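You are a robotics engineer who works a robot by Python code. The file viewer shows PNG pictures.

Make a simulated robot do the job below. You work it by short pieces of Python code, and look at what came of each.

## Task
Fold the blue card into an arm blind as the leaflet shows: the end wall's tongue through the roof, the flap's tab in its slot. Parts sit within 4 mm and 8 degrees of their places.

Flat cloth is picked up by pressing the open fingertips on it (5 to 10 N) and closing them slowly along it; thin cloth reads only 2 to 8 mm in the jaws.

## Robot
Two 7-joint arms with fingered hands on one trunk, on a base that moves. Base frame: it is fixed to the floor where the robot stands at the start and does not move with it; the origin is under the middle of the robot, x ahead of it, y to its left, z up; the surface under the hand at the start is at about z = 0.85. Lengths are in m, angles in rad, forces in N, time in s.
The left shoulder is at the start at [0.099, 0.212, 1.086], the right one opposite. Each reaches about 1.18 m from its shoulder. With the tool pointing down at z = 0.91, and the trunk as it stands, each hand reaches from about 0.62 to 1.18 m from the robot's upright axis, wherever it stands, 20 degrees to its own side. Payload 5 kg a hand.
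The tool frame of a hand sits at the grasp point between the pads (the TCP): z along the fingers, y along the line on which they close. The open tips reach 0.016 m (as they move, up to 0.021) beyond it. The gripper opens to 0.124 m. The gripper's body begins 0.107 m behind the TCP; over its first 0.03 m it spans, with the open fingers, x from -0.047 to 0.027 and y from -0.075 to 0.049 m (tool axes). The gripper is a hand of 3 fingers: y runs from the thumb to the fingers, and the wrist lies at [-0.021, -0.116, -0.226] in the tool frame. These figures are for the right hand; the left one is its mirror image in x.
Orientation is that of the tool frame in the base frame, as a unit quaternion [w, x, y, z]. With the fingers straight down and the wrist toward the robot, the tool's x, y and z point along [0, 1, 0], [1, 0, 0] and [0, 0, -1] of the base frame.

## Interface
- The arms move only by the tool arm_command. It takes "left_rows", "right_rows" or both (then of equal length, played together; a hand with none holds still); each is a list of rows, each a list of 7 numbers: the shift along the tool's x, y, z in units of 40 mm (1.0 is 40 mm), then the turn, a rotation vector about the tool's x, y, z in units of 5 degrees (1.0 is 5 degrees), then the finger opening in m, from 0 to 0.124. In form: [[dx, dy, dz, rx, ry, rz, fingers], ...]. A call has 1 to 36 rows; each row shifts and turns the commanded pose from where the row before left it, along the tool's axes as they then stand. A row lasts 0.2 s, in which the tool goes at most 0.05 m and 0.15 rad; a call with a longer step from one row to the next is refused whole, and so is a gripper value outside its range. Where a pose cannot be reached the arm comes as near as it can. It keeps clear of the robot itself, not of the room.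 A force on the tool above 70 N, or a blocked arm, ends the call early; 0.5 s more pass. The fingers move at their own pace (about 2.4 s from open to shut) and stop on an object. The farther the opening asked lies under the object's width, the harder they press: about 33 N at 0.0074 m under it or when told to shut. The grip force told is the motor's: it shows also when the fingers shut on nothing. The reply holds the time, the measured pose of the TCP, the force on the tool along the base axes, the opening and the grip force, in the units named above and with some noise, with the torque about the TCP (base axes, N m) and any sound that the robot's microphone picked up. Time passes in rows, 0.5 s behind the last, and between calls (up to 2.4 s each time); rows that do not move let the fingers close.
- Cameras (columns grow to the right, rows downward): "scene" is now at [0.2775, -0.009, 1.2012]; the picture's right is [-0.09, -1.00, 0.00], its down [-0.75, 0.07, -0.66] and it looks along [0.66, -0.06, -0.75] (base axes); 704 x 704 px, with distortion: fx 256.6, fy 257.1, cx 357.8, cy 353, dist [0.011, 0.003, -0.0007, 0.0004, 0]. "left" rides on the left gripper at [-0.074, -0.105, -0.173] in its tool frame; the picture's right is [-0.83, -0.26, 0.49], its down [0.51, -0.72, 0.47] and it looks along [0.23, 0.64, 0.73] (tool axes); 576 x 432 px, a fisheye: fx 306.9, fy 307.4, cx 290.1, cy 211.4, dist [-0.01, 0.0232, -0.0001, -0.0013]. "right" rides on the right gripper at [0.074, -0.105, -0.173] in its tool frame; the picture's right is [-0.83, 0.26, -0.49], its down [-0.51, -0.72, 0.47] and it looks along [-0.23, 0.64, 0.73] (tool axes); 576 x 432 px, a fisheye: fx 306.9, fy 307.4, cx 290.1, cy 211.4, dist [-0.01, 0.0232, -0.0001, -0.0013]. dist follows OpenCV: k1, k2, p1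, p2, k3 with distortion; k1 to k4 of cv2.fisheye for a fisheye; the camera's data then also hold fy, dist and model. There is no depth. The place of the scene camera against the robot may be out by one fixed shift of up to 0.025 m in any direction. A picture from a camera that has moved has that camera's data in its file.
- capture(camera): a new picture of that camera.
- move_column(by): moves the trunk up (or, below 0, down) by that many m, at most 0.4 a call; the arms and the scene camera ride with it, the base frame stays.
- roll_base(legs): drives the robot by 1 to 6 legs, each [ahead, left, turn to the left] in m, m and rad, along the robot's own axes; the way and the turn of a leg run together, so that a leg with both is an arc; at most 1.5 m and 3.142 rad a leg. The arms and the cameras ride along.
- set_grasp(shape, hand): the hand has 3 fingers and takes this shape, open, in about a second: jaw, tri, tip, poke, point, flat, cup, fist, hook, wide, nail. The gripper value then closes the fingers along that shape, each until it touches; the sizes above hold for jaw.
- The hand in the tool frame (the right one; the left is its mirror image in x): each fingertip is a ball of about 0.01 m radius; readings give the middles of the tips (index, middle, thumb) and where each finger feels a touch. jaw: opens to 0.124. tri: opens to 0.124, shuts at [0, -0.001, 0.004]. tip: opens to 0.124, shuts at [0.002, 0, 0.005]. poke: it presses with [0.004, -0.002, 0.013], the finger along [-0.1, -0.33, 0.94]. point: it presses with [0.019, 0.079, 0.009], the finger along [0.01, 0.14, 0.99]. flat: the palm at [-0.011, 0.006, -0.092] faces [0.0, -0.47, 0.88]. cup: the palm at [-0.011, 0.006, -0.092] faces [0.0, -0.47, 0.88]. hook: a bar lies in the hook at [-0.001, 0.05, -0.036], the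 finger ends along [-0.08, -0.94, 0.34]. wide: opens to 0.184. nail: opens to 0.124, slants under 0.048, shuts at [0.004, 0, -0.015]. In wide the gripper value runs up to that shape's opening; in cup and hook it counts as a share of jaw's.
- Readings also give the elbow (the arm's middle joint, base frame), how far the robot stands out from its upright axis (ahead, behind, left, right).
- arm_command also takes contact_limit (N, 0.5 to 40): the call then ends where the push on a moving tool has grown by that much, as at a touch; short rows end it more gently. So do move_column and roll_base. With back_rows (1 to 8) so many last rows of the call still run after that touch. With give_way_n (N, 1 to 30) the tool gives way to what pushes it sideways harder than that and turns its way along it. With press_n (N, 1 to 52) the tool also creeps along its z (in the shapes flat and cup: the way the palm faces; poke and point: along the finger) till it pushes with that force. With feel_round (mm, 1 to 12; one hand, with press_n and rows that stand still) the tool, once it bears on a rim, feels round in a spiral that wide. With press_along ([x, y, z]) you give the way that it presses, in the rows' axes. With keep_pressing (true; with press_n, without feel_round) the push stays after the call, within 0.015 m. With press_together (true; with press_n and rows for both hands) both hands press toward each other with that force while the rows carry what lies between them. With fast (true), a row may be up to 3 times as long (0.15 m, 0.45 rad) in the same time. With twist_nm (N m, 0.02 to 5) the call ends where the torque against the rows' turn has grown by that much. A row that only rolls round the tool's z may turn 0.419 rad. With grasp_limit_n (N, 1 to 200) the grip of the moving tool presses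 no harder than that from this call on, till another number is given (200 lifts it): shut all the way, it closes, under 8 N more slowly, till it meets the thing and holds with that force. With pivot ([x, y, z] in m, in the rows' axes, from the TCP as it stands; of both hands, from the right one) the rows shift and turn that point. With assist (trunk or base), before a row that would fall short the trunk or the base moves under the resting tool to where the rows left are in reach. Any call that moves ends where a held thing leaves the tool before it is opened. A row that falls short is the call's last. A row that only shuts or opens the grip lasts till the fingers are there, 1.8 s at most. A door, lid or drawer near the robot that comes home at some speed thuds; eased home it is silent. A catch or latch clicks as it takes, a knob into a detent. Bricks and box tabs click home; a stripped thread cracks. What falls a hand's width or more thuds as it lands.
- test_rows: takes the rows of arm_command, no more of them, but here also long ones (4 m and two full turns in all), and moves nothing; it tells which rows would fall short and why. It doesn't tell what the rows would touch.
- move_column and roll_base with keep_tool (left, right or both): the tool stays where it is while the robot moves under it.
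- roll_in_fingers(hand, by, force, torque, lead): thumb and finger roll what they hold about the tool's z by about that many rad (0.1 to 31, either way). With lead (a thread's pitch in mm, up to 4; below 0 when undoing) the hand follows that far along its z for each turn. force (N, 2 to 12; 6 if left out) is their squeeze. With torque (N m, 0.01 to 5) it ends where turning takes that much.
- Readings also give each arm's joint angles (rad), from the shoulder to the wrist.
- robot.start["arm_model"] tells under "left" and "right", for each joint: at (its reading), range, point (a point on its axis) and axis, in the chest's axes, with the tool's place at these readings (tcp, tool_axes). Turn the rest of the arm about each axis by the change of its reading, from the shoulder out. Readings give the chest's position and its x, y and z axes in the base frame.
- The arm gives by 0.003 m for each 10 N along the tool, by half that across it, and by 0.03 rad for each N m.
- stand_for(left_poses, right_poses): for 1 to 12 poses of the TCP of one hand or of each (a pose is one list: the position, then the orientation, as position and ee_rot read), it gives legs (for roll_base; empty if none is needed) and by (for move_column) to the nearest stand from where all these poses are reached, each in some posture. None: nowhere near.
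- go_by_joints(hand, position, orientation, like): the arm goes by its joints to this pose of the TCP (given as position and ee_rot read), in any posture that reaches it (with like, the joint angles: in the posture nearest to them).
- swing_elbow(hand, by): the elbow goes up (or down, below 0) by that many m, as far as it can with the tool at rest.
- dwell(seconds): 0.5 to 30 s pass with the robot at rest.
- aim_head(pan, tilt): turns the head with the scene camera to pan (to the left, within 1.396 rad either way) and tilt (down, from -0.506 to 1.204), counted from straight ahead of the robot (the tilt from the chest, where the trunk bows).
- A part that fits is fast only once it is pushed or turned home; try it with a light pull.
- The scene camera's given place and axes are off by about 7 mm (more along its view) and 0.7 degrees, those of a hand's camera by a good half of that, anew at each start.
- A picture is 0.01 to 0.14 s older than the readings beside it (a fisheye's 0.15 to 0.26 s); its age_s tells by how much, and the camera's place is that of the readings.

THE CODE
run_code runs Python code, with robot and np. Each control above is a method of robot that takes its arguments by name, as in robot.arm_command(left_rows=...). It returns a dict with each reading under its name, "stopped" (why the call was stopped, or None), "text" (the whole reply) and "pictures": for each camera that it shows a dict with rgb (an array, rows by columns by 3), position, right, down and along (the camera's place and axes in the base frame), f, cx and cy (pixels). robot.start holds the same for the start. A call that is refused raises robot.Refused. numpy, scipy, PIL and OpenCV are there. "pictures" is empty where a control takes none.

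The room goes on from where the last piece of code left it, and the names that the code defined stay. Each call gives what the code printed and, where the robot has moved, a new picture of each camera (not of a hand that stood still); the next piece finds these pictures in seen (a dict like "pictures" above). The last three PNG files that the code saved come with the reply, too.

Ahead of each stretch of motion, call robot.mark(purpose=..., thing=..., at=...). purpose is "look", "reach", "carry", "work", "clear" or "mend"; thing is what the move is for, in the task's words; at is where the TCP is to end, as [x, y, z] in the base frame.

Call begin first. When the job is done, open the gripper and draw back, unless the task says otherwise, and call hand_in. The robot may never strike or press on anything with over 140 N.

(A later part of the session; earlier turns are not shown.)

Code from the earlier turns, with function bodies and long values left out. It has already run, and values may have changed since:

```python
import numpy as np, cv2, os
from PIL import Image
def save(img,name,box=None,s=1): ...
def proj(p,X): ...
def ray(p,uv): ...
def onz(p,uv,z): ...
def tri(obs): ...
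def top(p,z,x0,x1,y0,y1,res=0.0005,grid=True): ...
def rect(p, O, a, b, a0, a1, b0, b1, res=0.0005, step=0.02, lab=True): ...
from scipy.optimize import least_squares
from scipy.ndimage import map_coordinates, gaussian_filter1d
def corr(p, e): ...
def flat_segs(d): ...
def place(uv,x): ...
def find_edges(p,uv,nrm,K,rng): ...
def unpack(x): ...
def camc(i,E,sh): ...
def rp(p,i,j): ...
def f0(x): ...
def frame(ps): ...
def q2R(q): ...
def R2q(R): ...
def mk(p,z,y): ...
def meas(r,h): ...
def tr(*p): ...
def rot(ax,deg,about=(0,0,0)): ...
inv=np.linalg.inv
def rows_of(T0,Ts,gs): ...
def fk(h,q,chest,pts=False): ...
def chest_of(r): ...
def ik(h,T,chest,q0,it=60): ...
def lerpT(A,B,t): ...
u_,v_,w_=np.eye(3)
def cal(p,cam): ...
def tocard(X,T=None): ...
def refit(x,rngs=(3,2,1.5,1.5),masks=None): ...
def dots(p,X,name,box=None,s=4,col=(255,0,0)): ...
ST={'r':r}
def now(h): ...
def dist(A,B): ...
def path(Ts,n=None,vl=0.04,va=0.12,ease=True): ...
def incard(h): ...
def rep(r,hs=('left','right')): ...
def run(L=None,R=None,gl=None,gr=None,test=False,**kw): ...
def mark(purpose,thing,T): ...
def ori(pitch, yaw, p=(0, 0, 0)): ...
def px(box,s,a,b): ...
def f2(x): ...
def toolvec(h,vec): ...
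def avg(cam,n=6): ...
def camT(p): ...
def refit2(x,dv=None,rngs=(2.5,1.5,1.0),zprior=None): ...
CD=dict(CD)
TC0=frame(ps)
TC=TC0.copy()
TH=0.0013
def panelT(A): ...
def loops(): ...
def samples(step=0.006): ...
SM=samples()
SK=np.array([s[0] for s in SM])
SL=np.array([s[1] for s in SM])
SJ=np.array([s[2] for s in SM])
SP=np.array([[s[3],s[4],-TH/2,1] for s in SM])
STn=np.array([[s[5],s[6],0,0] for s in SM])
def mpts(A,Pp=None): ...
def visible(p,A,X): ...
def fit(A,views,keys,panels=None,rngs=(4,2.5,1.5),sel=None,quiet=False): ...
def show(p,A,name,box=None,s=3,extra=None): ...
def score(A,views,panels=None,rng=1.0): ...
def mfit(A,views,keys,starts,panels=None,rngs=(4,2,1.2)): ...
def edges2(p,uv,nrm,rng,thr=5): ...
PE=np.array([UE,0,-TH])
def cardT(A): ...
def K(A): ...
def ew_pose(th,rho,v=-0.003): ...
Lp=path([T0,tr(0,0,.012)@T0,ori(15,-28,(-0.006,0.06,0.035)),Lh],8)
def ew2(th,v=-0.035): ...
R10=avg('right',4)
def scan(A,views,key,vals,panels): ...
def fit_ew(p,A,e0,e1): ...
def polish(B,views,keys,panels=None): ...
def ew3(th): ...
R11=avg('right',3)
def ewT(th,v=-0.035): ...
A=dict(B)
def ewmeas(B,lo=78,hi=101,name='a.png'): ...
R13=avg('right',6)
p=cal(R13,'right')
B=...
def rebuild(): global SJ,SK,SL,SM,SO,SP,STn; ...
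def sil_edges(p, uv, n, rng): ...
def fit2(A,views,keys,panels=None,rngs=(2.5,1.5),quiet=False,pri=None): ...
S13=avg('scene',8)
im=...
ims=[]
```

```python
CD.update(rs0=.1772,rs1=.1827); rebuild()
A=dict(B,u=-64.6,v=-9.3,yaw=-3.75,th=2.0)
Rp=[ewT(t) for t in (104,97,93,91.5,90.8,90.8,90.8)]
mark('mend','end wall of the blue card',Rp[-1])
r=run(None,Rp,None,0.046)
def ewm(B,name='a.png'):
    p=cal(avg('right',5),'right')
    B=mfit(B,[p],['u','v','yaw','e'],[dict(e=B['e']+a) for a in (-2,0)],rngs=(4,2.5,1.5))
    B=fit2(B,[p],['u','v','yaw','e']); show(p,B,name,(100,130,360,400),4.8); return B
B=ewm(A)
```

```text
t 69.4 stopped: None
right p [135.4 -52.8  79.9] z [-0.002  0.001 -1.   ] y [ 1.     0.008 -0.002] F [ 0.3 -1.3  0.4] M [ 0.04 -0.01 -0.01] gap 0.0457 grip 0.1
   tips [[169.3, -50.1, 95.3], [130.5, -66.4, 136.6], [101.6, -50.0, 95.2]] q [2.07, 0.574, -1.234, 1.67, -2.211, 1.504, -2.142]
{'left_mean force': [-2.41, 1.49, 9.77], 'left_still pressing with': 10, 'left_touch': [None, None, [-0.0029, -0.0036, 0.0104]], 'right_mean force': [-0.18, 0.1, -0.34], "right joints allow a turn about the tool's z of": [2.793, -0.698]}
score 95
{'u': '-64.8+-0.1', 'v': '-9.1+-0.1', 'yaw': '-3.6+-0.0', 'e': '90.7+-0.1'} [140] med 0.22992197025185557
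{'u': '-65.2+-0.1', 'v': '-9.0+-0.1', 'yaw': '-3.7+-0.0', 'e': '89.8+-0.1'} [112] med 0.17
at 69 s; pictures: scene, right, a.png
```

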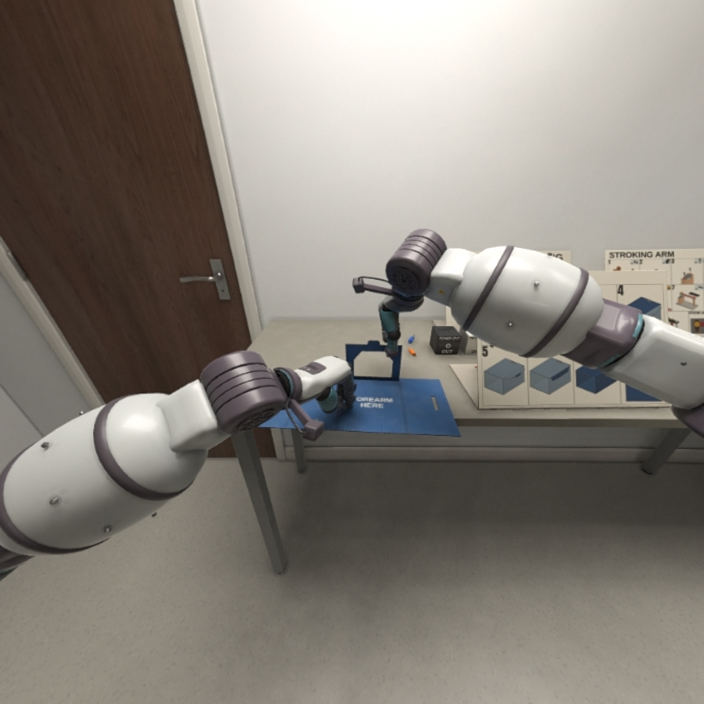

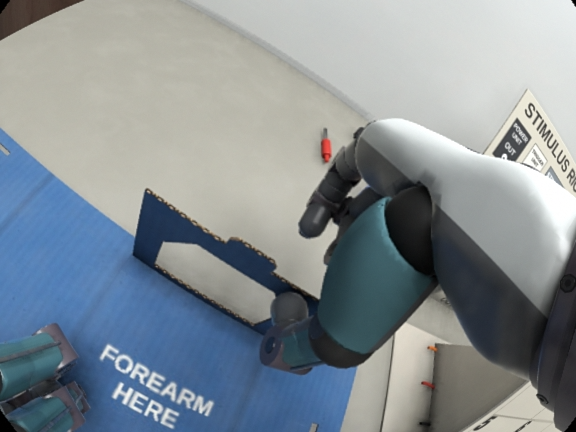

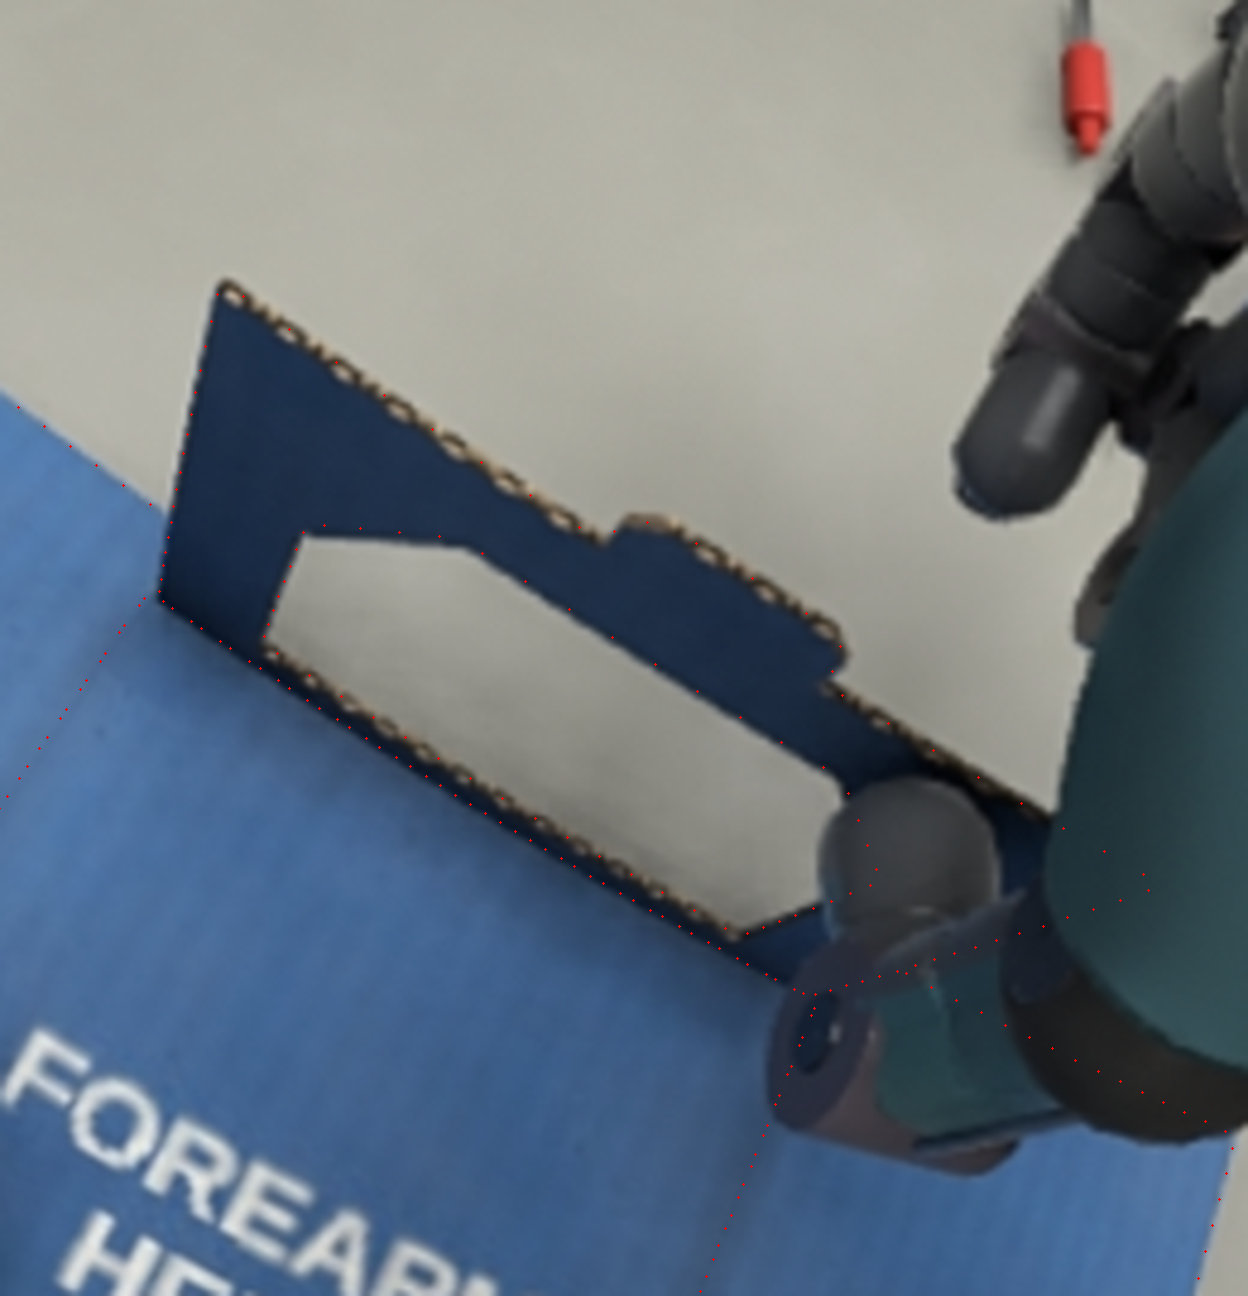

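```python
A=dict(B,u=-65.0,v=-9.1,yaw=-3.7,e=90.1)
TH=0.002; rebuild()
def rw_pose(th,p,psi,g,rho=0.055,ul=0.016,dn=0.011):
    # thumb ball under the right wall; attitude (p,psi) relative to the panel
    T=ori(p,psi); C=np.array([ul,-CD['a']-rho,-TH/2-dn]); T[:3,3]=C-T[:3,:3]@np.array([0,-(g/2+0.0105),0.004])
    return K(A)@rot(u_,-th,(0,-CD['a'],-TH/2))@T
CH=chest_of(ST['r'])
for p0,psi0,psi1 in ((60,40,35),(70,50,35),(70,60,40),(80,60,30),(60,60,25),(75,70,45)):
    q=np.array(ST['r']['right_joint angles']);Tp=now('right');out=[]
    Ts=[ori(0,0,(0.12,-0.06,0.13)),ori(30,20,(-0.08,-0.15,0.08)),tr(-.03,-.02,0)@rw_pose(0,p0,psi0,.03)]+[rw_pose(t,p0+(90-p0)*t/90,psi0+(psi1-psi0)*t/90,.03) for t in (0,22,45,68,90)]
    for T in Ts:
        for t in np.linspace(0,1,7)[1:]: q,e=ik('right',lerpT(Tp,TC@T,t),CH,q,25)
        Tp=TC@T; out.append((round(e,3),q[4].round(2),q[3].round(2),tocard(fk('right',q,CH,True)[1][3]).round(2).tolist()))
    print(p0,psi0,psi1,[(float(a),float(b),float(c),d) for a,b,c,d in out[2:]])
    run(None,Ts,None,0.03,test=True)
```

```text
60 40 35 [(0.0, -2.68, 2.32, [-0.62, -0.57, -0.07]), (0.0, -2.67, 2.26, [-0.58, -0.55, -0.09]), (0.0, -2.78, 2.34, [-0.54, -0.58, -0.04]), (0.0, -2.83, 2.39, [-0.48, -0.62, 0.05]), (0.0, -2.77, 2.41, [-0.41, -0.62, 0.16]), (0.0, -2.66, 2.4, [-0.35, -0.58, 0.29])]
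['every row is in reach']
70 50 35 [(0.0, -2.59, 2.18, [-0.6, -0.6, -0.02]), (0.0, -2.57, 2.13, [-0.56, -0.59, -0.03]), (0.0, -2.67, 2.25, [-0.54, -0.61, 0.01]), (0.0, -2.75, 2.34, [-0.49, -0.63, 0.09]), (0.0, -2.72, 2.39, [-0.42, -0.62, 0.18]), (0.0, -2.66, 2.4, [-0.35, -0.58, 0.29])]
['every row is in reach']
70 60 40 [(0.0, -2.57, 2.09, [-0.55, -0.64, 0.06]), (0.0, -2.5, 2.04, [-0.51, -0.63, 0.06]), (0.0, -2.57, 2.17, [-0.51, -0.64, 0.1]), (0.0, -2.62, 2.28, [-0.47, -0.64, 0.17]), (0.0, -2.58, 2.35, [-0.41, -0.62, 0.24]), (0.002, -2.52, 2.36, [-0.35, -0.58, 0.32])]
['every row is in reach']
80 60 30 [(0.0, -2.6, 2.03, [-0.56, -0.62, 0.01]), (0.0, -2.52, 1.98, [-0.52, -0.61, 0.01]), (0.0, -2.6, 2.15, [-0.53, -0.63, 0.05]), (0.0, -2.72, 2.3, [-0.5, -0.64, 0.1]), (0.0, -2.78, 2.39, [-0.43, -0.63, 0.17]), (0.0, -2.8, 2.42, [-0.36, -0.59, 0.27])]
['every row is in reach']
60 60 25 [(0.0, -2.55, 2.14, [-0.53, -0.65, 0.11]), (0.0, -2.48, 2.08, [-0.49, -0.64, 0.11]), (0.0, -2.59, 2.24, [-0.5, -0.64, 0.1]), (0.0, -2.74, 2.36, [-0.47, -0.63, 0.11]), (0.0, -2.86, 2.42, [-0.41, -0.62, 0.15]), (0.027, -2.86, 2.44, [-0.36, -0.59, 0.24])]
['right hand would fall short: row 8 (row 8: joint 5, 7 at its end (1 is at the shoulder); short by 0.011 m and 0.227 rad; another posture of the arm reaches the last pose; with assist the robot looks for a place from which the rows are in reach)']
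75 70 45 [(0.0, -2.64, 1.96, [-0.51, -0.63, 0.08]), (0.0, -2.52, 1.9, [-0.47, -0.62, 0.09]), (0.0, -2.58, 2.07, [-0.48, -0.64, 0.16]), (0.0, -2.61, 2.21, [-0.45, -0.64, 0.23]), (0.0, -2.42, 2.3, [-0.41, -0.62, 0.29]), (0.007, -2.38, 2.33, [-0.35, -0.57, 0.35])]
['every row is in reach']
at 69 s; pictures: scene
```

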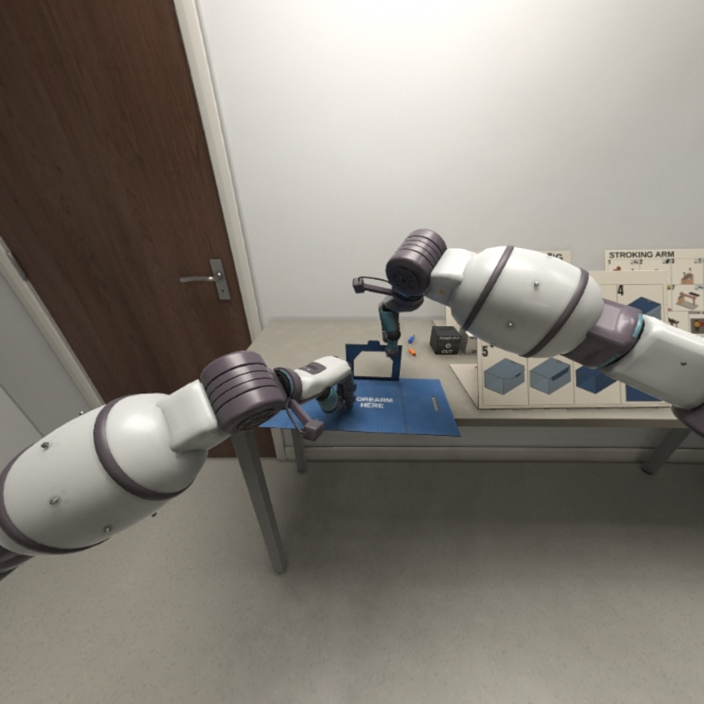

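```python
T0=incard('right'); W1=ori(15,12,(0.0,-0.125,0.115))
Rp=path([T0,tr(-.012,0,.012)@T0,ori(0,0,(0.115,-0.062,0.125)),ori(6,5,(0.065,-0.095,0.135)),W1],10)
mark('reach','right side wall of the blue card',rw_pose(0,70,45,.036,dn=.022))
r=run(None,Rp,None,0.046)
ST['r']=robot.set_grasp(shape='jaw',hand='right')
R14=avg('right',5); p=cal(R14,'right')
B=mfit(A,[p],['u','v','yaw','e'],[dict(u=A['u']+a) for a in (-1.5,0,1.5)],rngs=(3,2,1.5)); B=fit2(B,[p],['u','v','yaw','e'])
show(p,B,'a.png',(60,60,400,432),3)
```

```text
t 71.9 stopped: None
right p [  -0.4 -122.7  115.3] z [ 0.256  0.051 -0.965] y [0.945 0.195 0.261] F [0.4 0.4 0.5] M [-0.    0.01  0.01] gap 0.0457 grip 0.0
   tips [[27.2, -114.4, 139.1], [-17.0, -139.8, 168.7], [-36.9, -127.0, 121.2]] q [1.983, 0.953, -1.145, 2.213, -2.299, 1.346, -2.126]
{'left_still pressing with': 10, 'left_touch': [None, None, [-0.0032, -0.0034, 0.0093]], "right joints allow a turn about the tool's z of": [5.411, -0.698]}
score 208
{'u': '-64.4+-0.1', 'v': '-7.2+-0.1', 'yaw': '-3.6+-0.0', 'e': '89.4+-0.1'} [273] med 0.1848817375130049
{'u': '-64.7+-0.1', 'v': '-7.5+-0.1', 'yaw': '-3.5+-0.1', 'e': '89.7+-0.1'} [150] med 0.15
at 73 s; pictures: scene, right, a.png
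```

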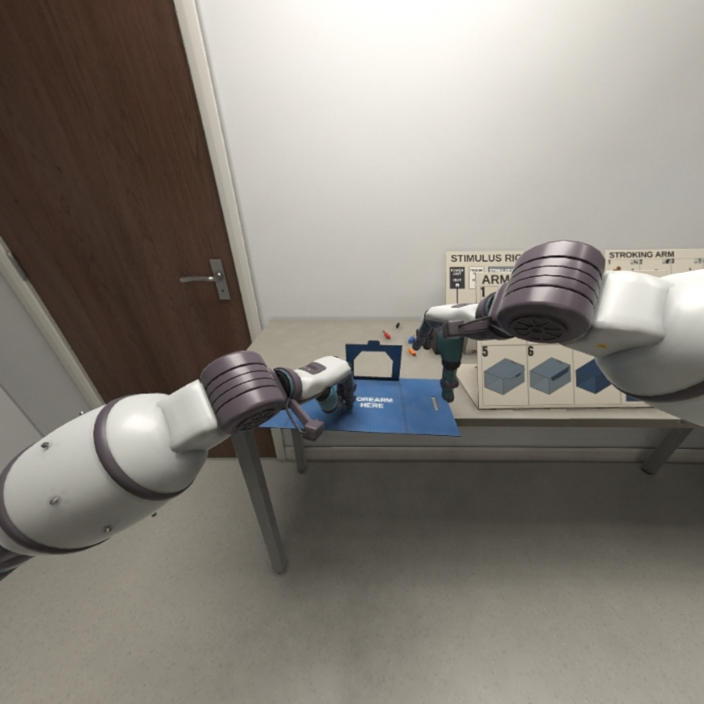

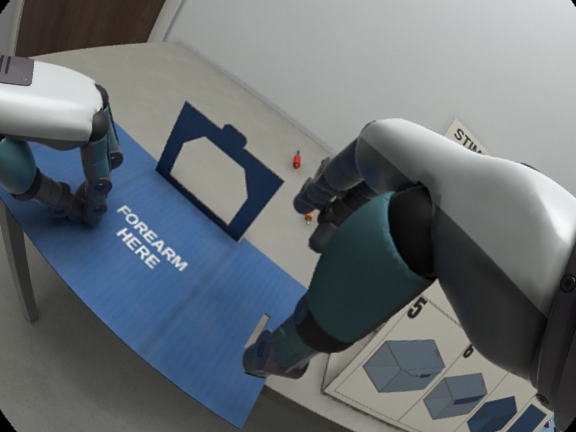

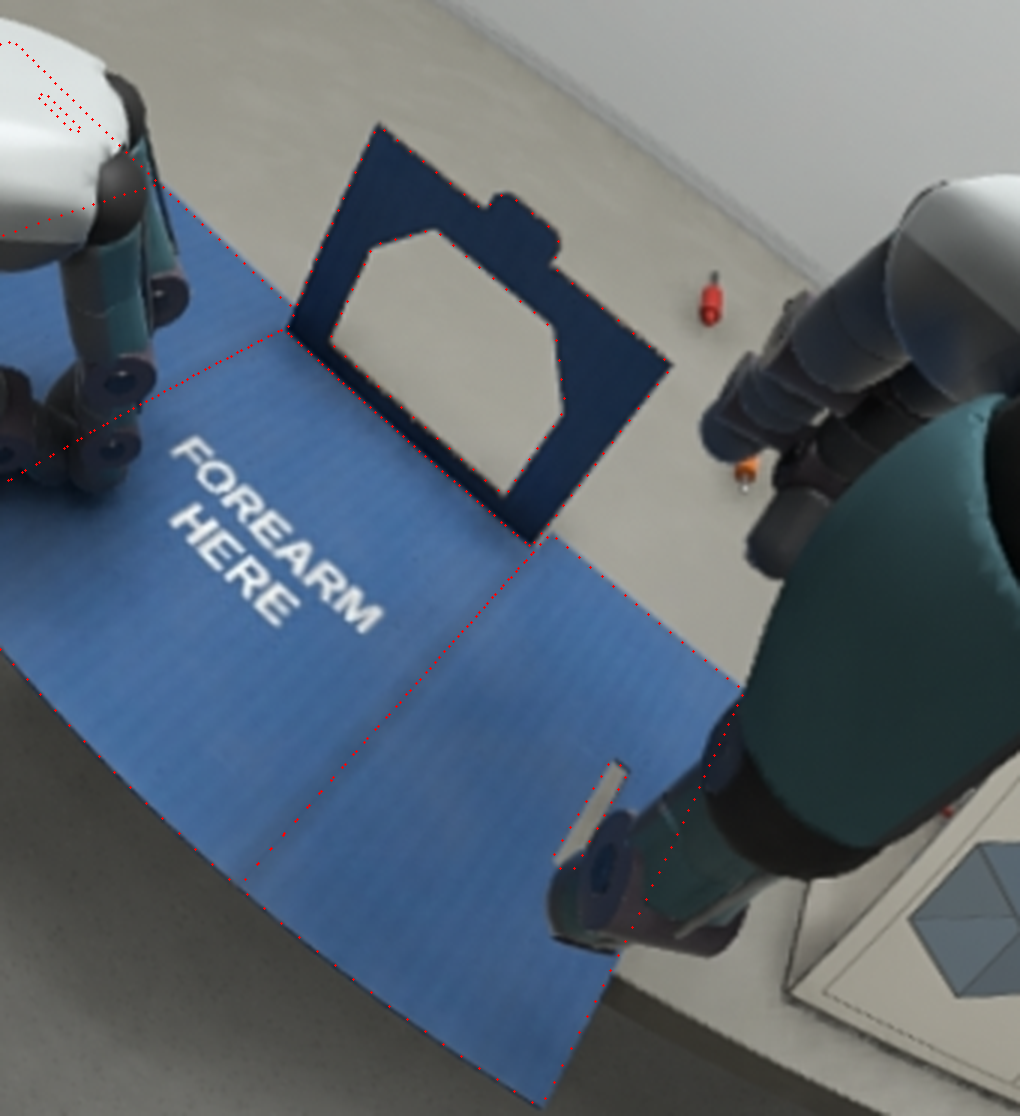

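```python
A.update(u=-64.8,v=-8.0,yaw=-3.6,e=89.8)
Rin=rw_pose(0,70,45,.036,dn=.022); Rpre=tr(-.045,-.02,0)@Rin
Rp=path([incard('right'),ori(45,30,(-0.10,-0.15,0.065)),Rpre,Rin],17)
run(None,Rp,None,0.036,test=True)
mark('reach','right side wall of the blue card',Rin)
r=run(None,Rp,None,0.036)
R15=avg('right',3); L15=avg('left',3)
save(R15['rgb'],'a.png',(150,120,420,400),4); save(L15['rgb'],'b.png',(330,40,576,260),5)
```

```text
['every row is in reach']
t 77.6 stopped: None
right p [ -51.6 -125.4    3.7] z [ 0.706  0.621 -0.34 ] y [0.251 0.23  0.94 ] F [ 0.6 -0.5  0.2] M [-0.01 -0.   -0.02] gap 0.0359 grip 0.1
   tips [[-46.5, -109.9, 28.5], [-30.5, -127.7, 28.3], [-55.9, -130.5, -24.6]] q [0.675, 0.876, -0.351, 2.15, -2.745, -0.148, -2.684]
{'left_still pressing with': 10, 'left_touch': [None, None, [-0.0039, -0.0033, 0.0091]], "right joints allow a turn about the tool's z of": [1.047, -0.698]}
at 78 s; pictures: scene, right, a.png, b.png
```

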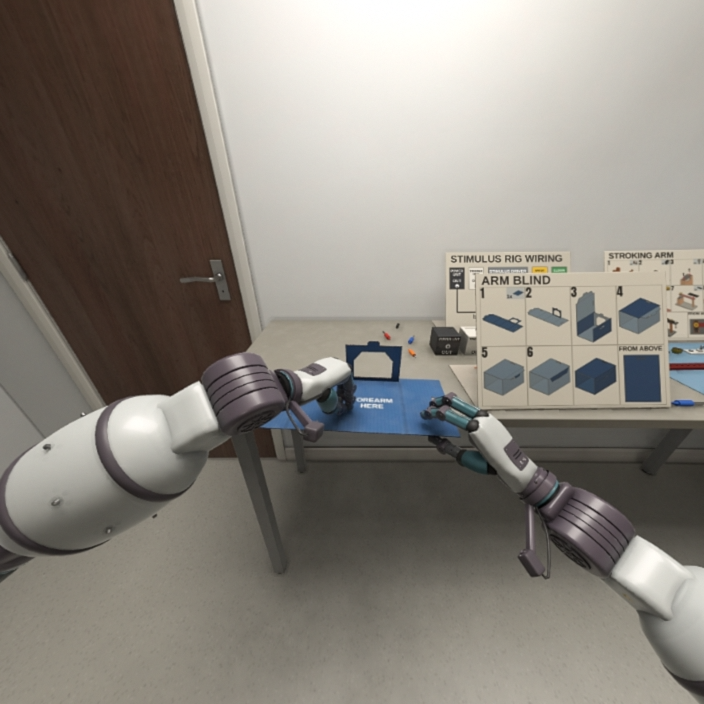

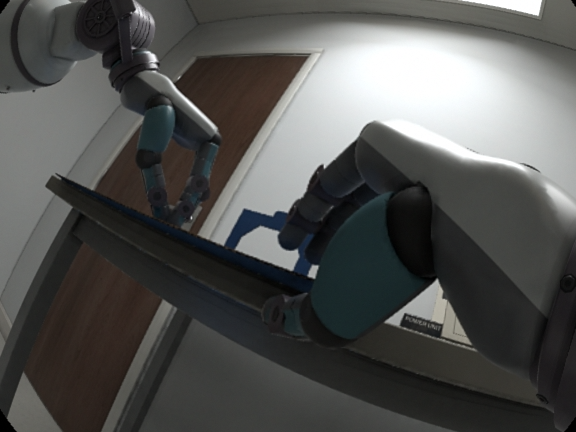

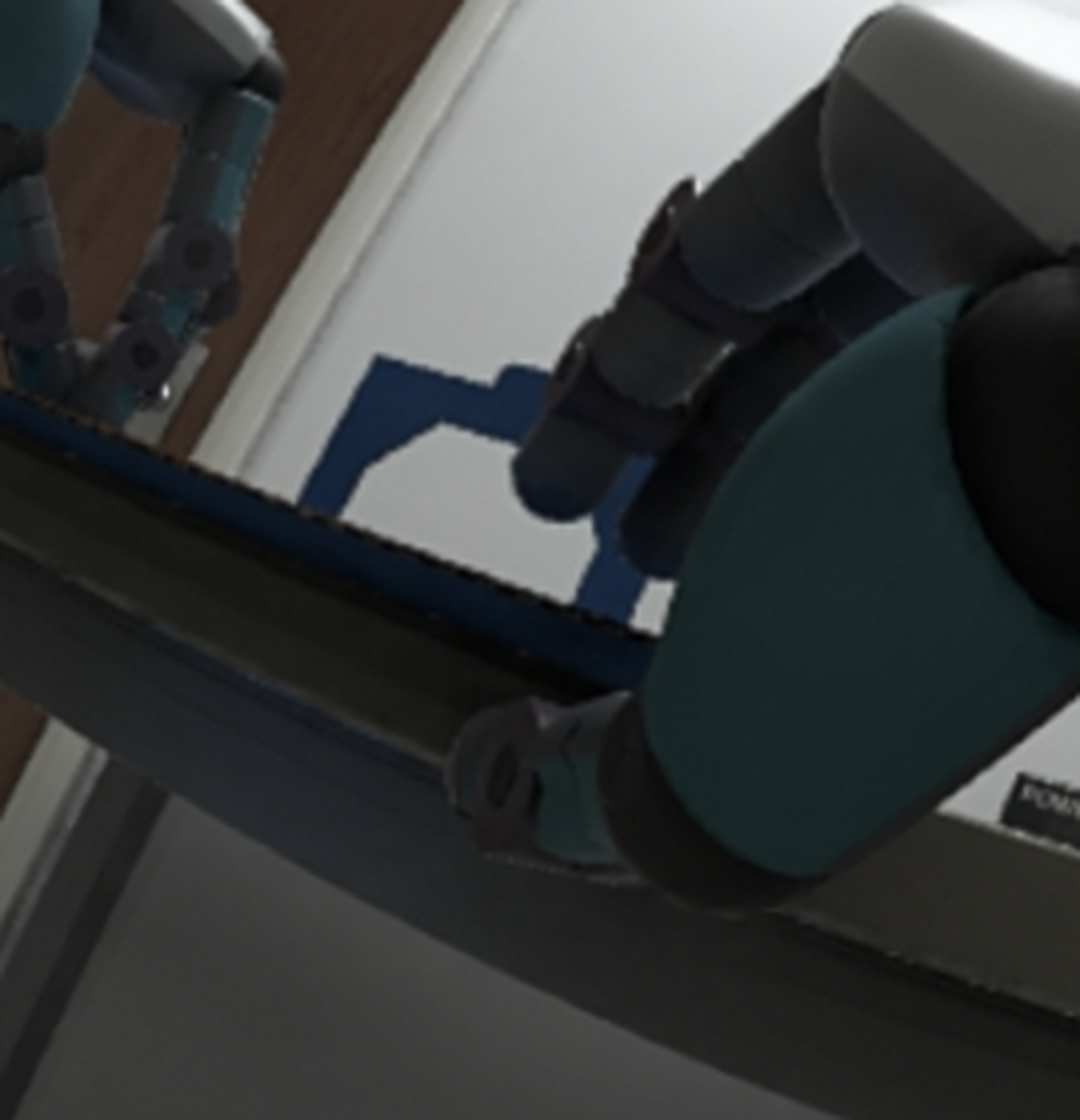

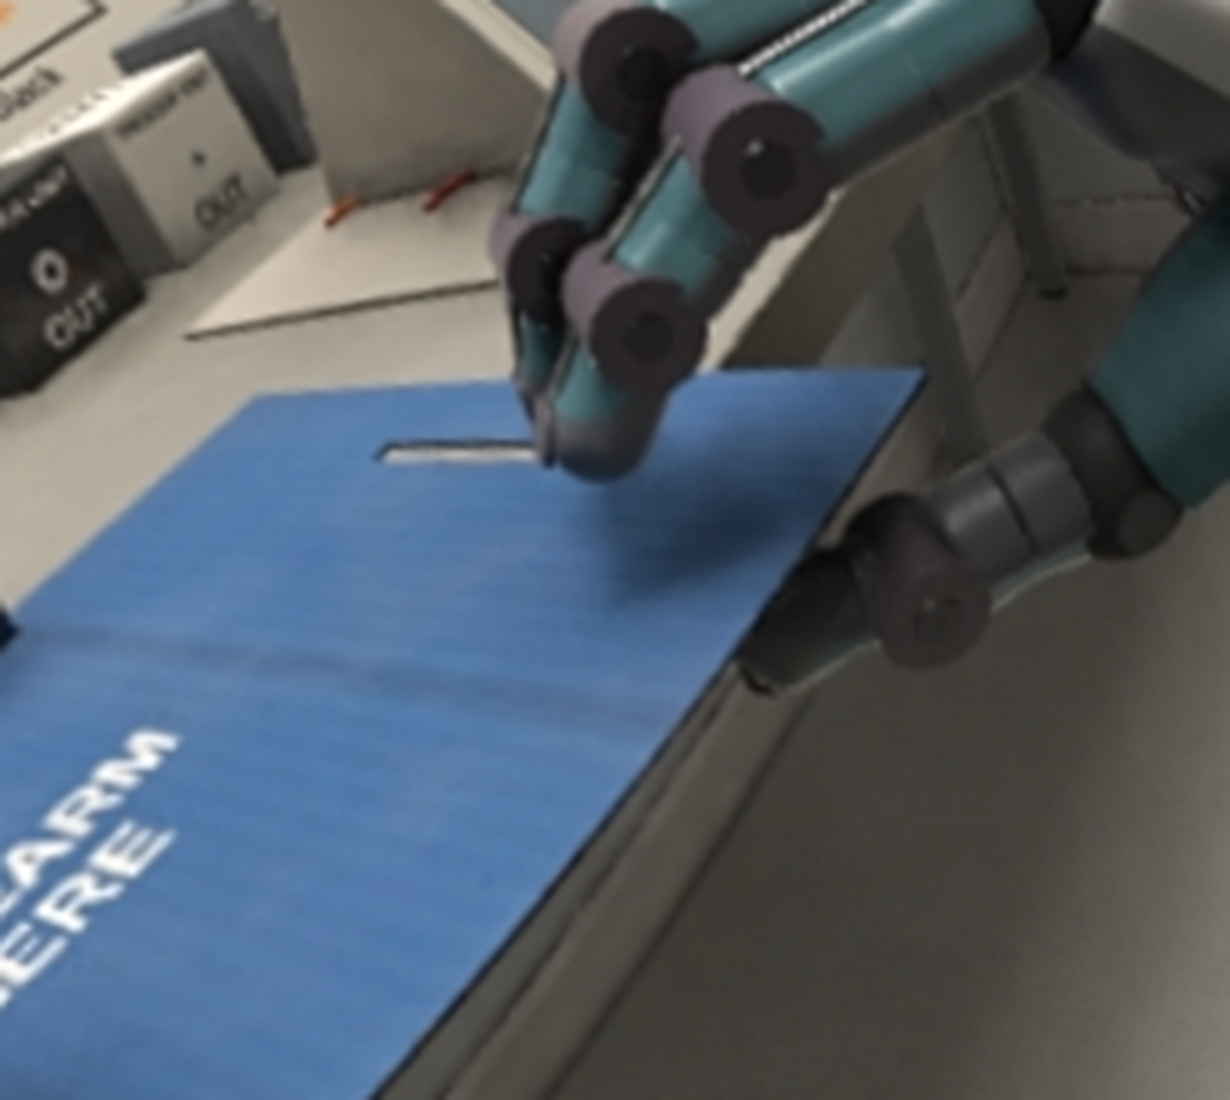

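```python
ths=[0,4,10,17,25,33,41,49,57,65,72,78,83,86,87]
def rwp(t):
    g=np.interp(t,[0,50,87],[.036,.024,.014]); return rw_pose(t,np.interp(t,[0,75],[70,90]),np.interp(t,[0,87],[45,35]),g,dn=np.interp(t,[0,4,50,75],[.017,.015,.013,.012])),g
Rp=[rwp(t)[0] for t in ths]; gs=[rwp(t)[1] for t in ths]
run(None,Rp,None,gs,test=True)
mark('work','fold up the right side wall of the blue card',Rp[-1])
r=run(None,Rp,None,gs)
R15=avg('right',3); L15=avg('left',3); S15=avg('scene',6)
save(S15['rgb'],'a.png',(300,320,500,460),6); save(L15['rgb'],'b.png',(230,0,576,300),4)
```

```text
['every row is in reach']
t 81.4 stopped: None
right p [-57.6 -74.   58. ] z [ 0.819 -0.028 -0.573] y [0.068 0.997 0.049] F [-0.3 -3.2  1.1] M [ 0.05  0.01 -0.02] gap 0.0159 grip 6.9
   tips [[-58.9, -61.6, 50.5], [-45.1, -59.3, 68.6], [-58.3, -89.2, 54.8]] q [2.391, 1.061, -1.881, 2.402, -2.674, 0.665, -3.014]
{'left_still pressing with': 10, 'left_touch': [None, None, [-0.0014, -0.0029, 0.0093]], 'right_touch': [[0.013, 0.01, 0.0135], None, [-0.0025, -0.0072, 0.0001]], "right joints allow a turn about the tool's z of": [0.175, -0.349]}
at 81 s; pictures: scene, right, left, a.png, b.png
```

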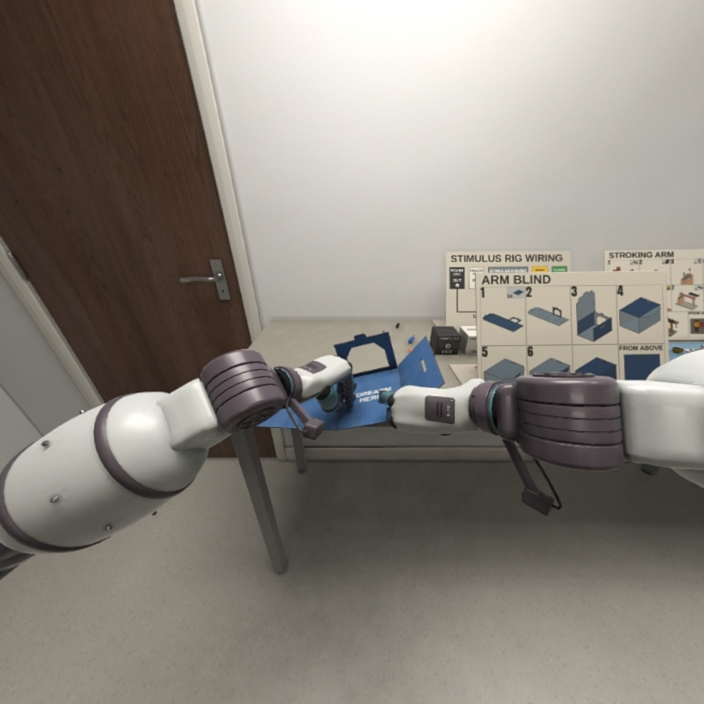

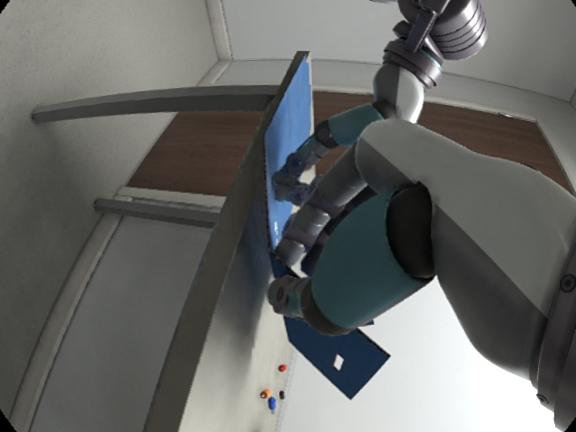

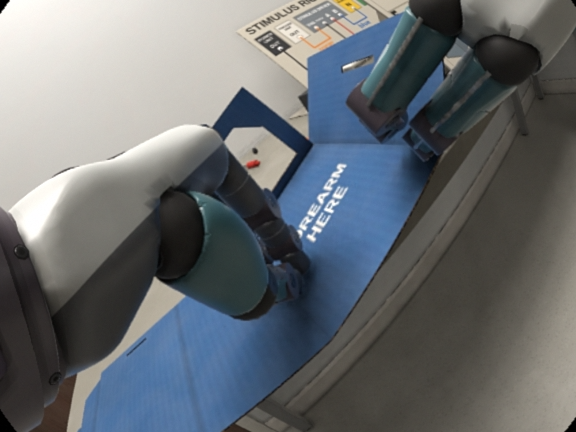

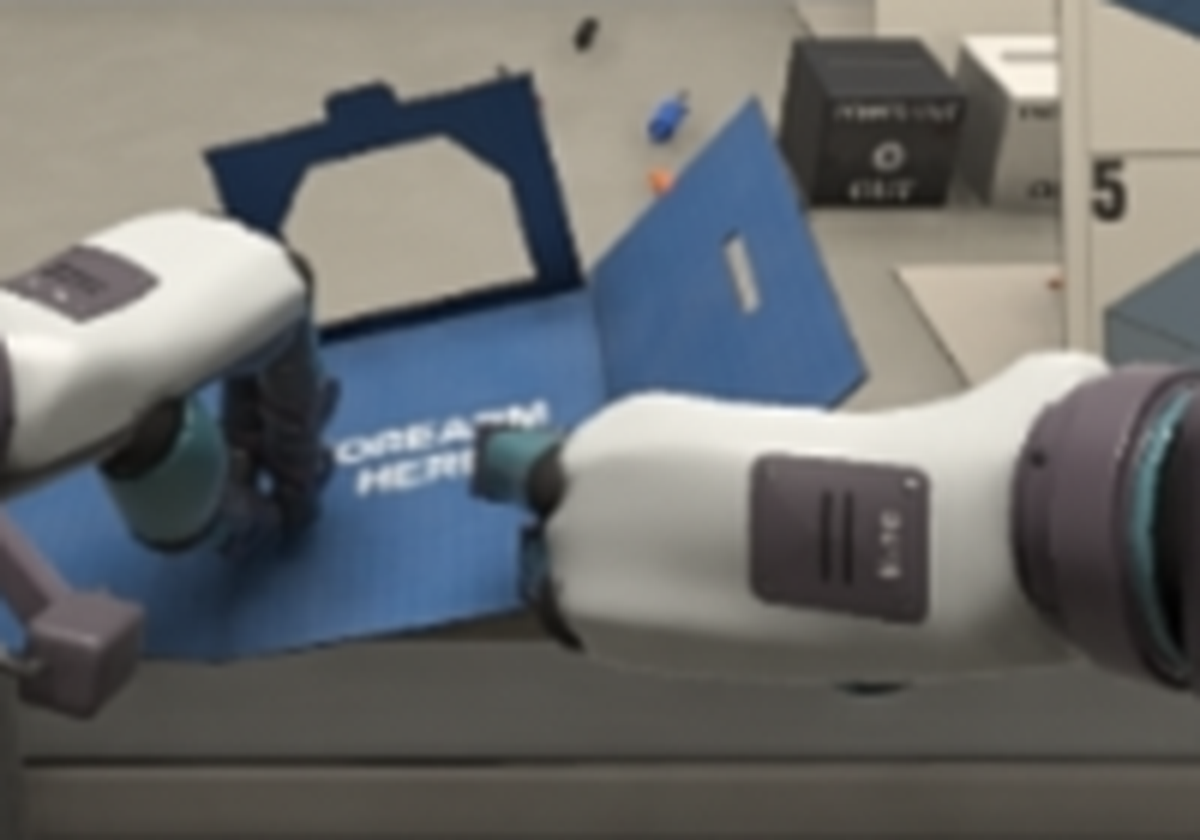

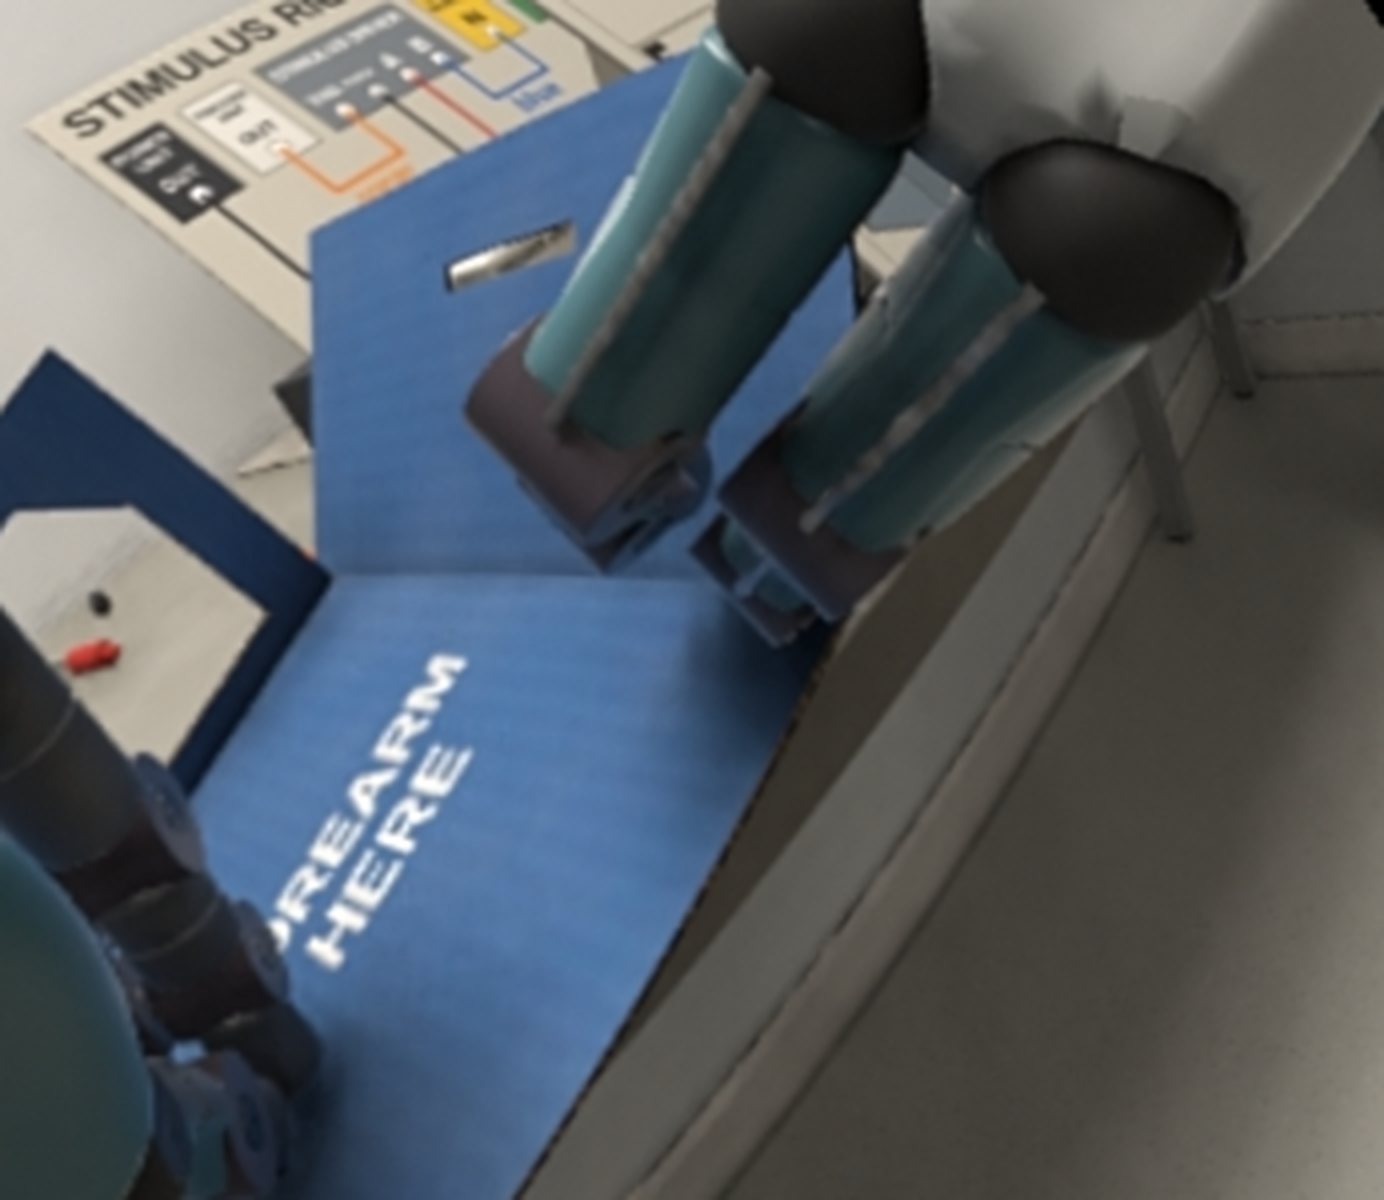

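```python
def cardT(A): return TC0@rot(v_,-A.get('tilt',0),PE)@tr(A['u']/1000,A['v']/1000,A.get('w',0)/1000)@rot(w_,A['yaw'],(.09,0,0))@rot(u_,-A.get('ft',0),(0,CD['a'],-TH/2))@rot(u_,A.get('roll',0))@rot(v_,A.get('pitch',0))
_pT=panelT
def panelT(A): return _pT({**A,'l':A['l']+A.get('ft',0)})
s15,l15,r15=cal(S15,'scene'),cal(L15,'left'),cal(R15,'right')
def ptsfit(A,keys,obs):
    def f(y):
        B={**A,**dict(zip(keys,y))};PT=panelT(B);Tc=cardT(B)
        return np.concatenate([proj(p,(Tc@PT[k]@np.array([a,b,-TH/2,1]))[:3])-uv for p,k,(a,b),uv in obs]+[(y-[A[k] for k in keys])/30])
    s=least_squares(f,[A[k] for k in keys]); print(dict(zip(keys,s.x.round(1).tolist())),np.abs(s.fun).max().round(1)); return {**A,**dict(zip(keys,map(float,s.x)))}
g=CD; vr=-g['a']-g['hr']; et=g['De']+g['he']; bs=(300,320); bl=(230,0)
B=ptsfit({**A,'ft':15,'r':40},['u','v','yaw','ft','r','e'],[(s15,'e',(et,g['ew']),px(bs,6,204,152)),(s15,'e',(et,-g['ew']),px(bs,6,531,72)),(s15,'r',(g['D'],vr),px(bs,6,753,95)),(s15,'r',(0,vr),px(bs,6,868,377)),(s15,'b',(0,g['a']),px(bs,6,218,660)),
 (l15,'e',(et,-g['ew']),px(bl,4,50,348)),(l15,'r',(g['D'],vr),px(bl,4,310,236)),(l15,'b',(g['De'],-g['a']),px(bl,4,332,575)),(l15,'b',(0,g['a']),np.array([334,336.])),(r15,'r',(0,vr),np.array([390.5,356])),(r15,'r',(g['D'],vr),np.array([352,399.5]))])
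B=fit(B,[s15,l15,r15],['u','v','yaw','ft','r','e'],rngs=(2.5,1.5))
show(s15,B,'a.png',(230,320,500,460),5)
for h in ('left','right'):
    T=now(h)
    for k in 'br':
        Ti=inv(cardT(B)@panelT(B)[k])@T
        print(h,k,[((Ti@np.r_[t,1])[:3]*1000).round(1).tolist() for t in ST['r'][h+'_fingertips']],[None if t is None else ((Ti@np.r_[t,1])[:3]*1000).round(1).tolist() for t in ST['r'][h+'_touch']])
```

```text
{'u': -64.8, 'v': -9.9, 'yaw': -3.6, 'ft': 16.7, 'r': 39.7, 'e': 89.0} 2.4
{'u': '-64.2+-0.1', 'v': '-8.4+-0.1', 'yaw': '-4.0+-0.0', 'ft': '16.7+-0.0', 'r': '37.7+-0.1', 'e': '90.1+-0.2'} [233, 331, 210] med 0.2843694559143451
left b [[58.1, 45.3, 12.9], [65.4, 68.0, 19.7], [51.1, 59.0, 15.6]] [None, None, [54.3, 57.5, 8.6]]
left r [[58.1, 12.7, 80.7], [65.4, 26.4, 99.9], [51.1, 21.9, 91.1]] [None, None, [54.3, 25.0, 84.7]]
right b [[9.2, -68.4, 11.1], [22.8, -70.5, 29.4], [11.7, -95.9, 7.3]] [[14.9, -66.7, 0.8], None, [12.9, -89.7, 14.2]]
right r [[9.2, -76.2, 9.7], [22.8, -89.1, 22.9], [11.7, -95.6, -10.2]] [[14.9, -68.5, 2.5], None, [12.9, -95.0, -1.0]]
at 81 s; pictures: a.png
```

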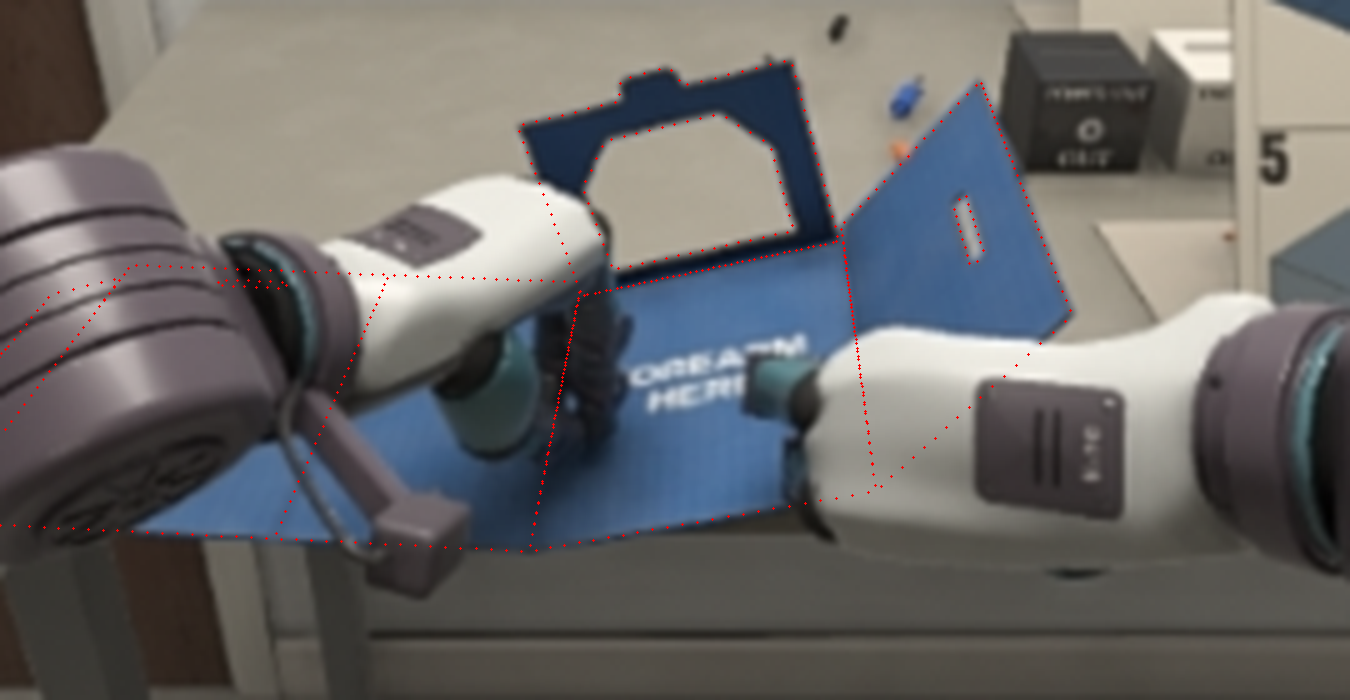

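```python
A.update(u=-64.5,v=-8.2,yaw=-3.8,ft=0)
ths=[82,72,60,48,36,25,16,11,9]
Rp=[rwp(t)[0] for t in ths]; gs=[rwp(t)[1] for t in ths]
T0=incard('left'); Lh=ori(25,-40,(0.012,-0.002,0.023))
mark('mend','right side wall of the blue card',Rp[-1])
r=run(None,Rp,None,gs)
Lp=path([T0,tr(0,-.002,.009)@T0,tr(0,.004,.008)@Lh,Lh],7)
mark('mend','floor panel of the blue card',Lh)
r=run(Lp,None,0.0,None)
r=robot.arm_command(left_rows=[[0,0,0,0,0,0,0.0]]*3,press_n=10,press_along=toolvec('left',-w_),keep_pressing=True); ST['r']=r; rep(r)
L16=avg('left',3); S16=avg('scene',6); s16,l16=cal(S16,'scene'),cal(L16,'left')
B=mfit({**A,'r':10},[s16,l16],['u','v','yaw','r','e'],[dict(r=a) for a in (7,11,15)],rngs=(3,2,1.2))
show(l16,B,'a.png',(200,30,576,400),3)
```

```text
Traceback (most recent call last):
  File "code58", line 7, in <module>
    r=run(None,Rp,None,gs)
  File "code12", line 36, in run
    r=robot.arm_command(**a,**kw); ST['r']=r; rep(r,[h for h,x in (('left',L),('right',R)) if x is not None]); return r
Refused: row 2 steps farther than a row can; nothing moved
at 81 s; pictures: scene
```

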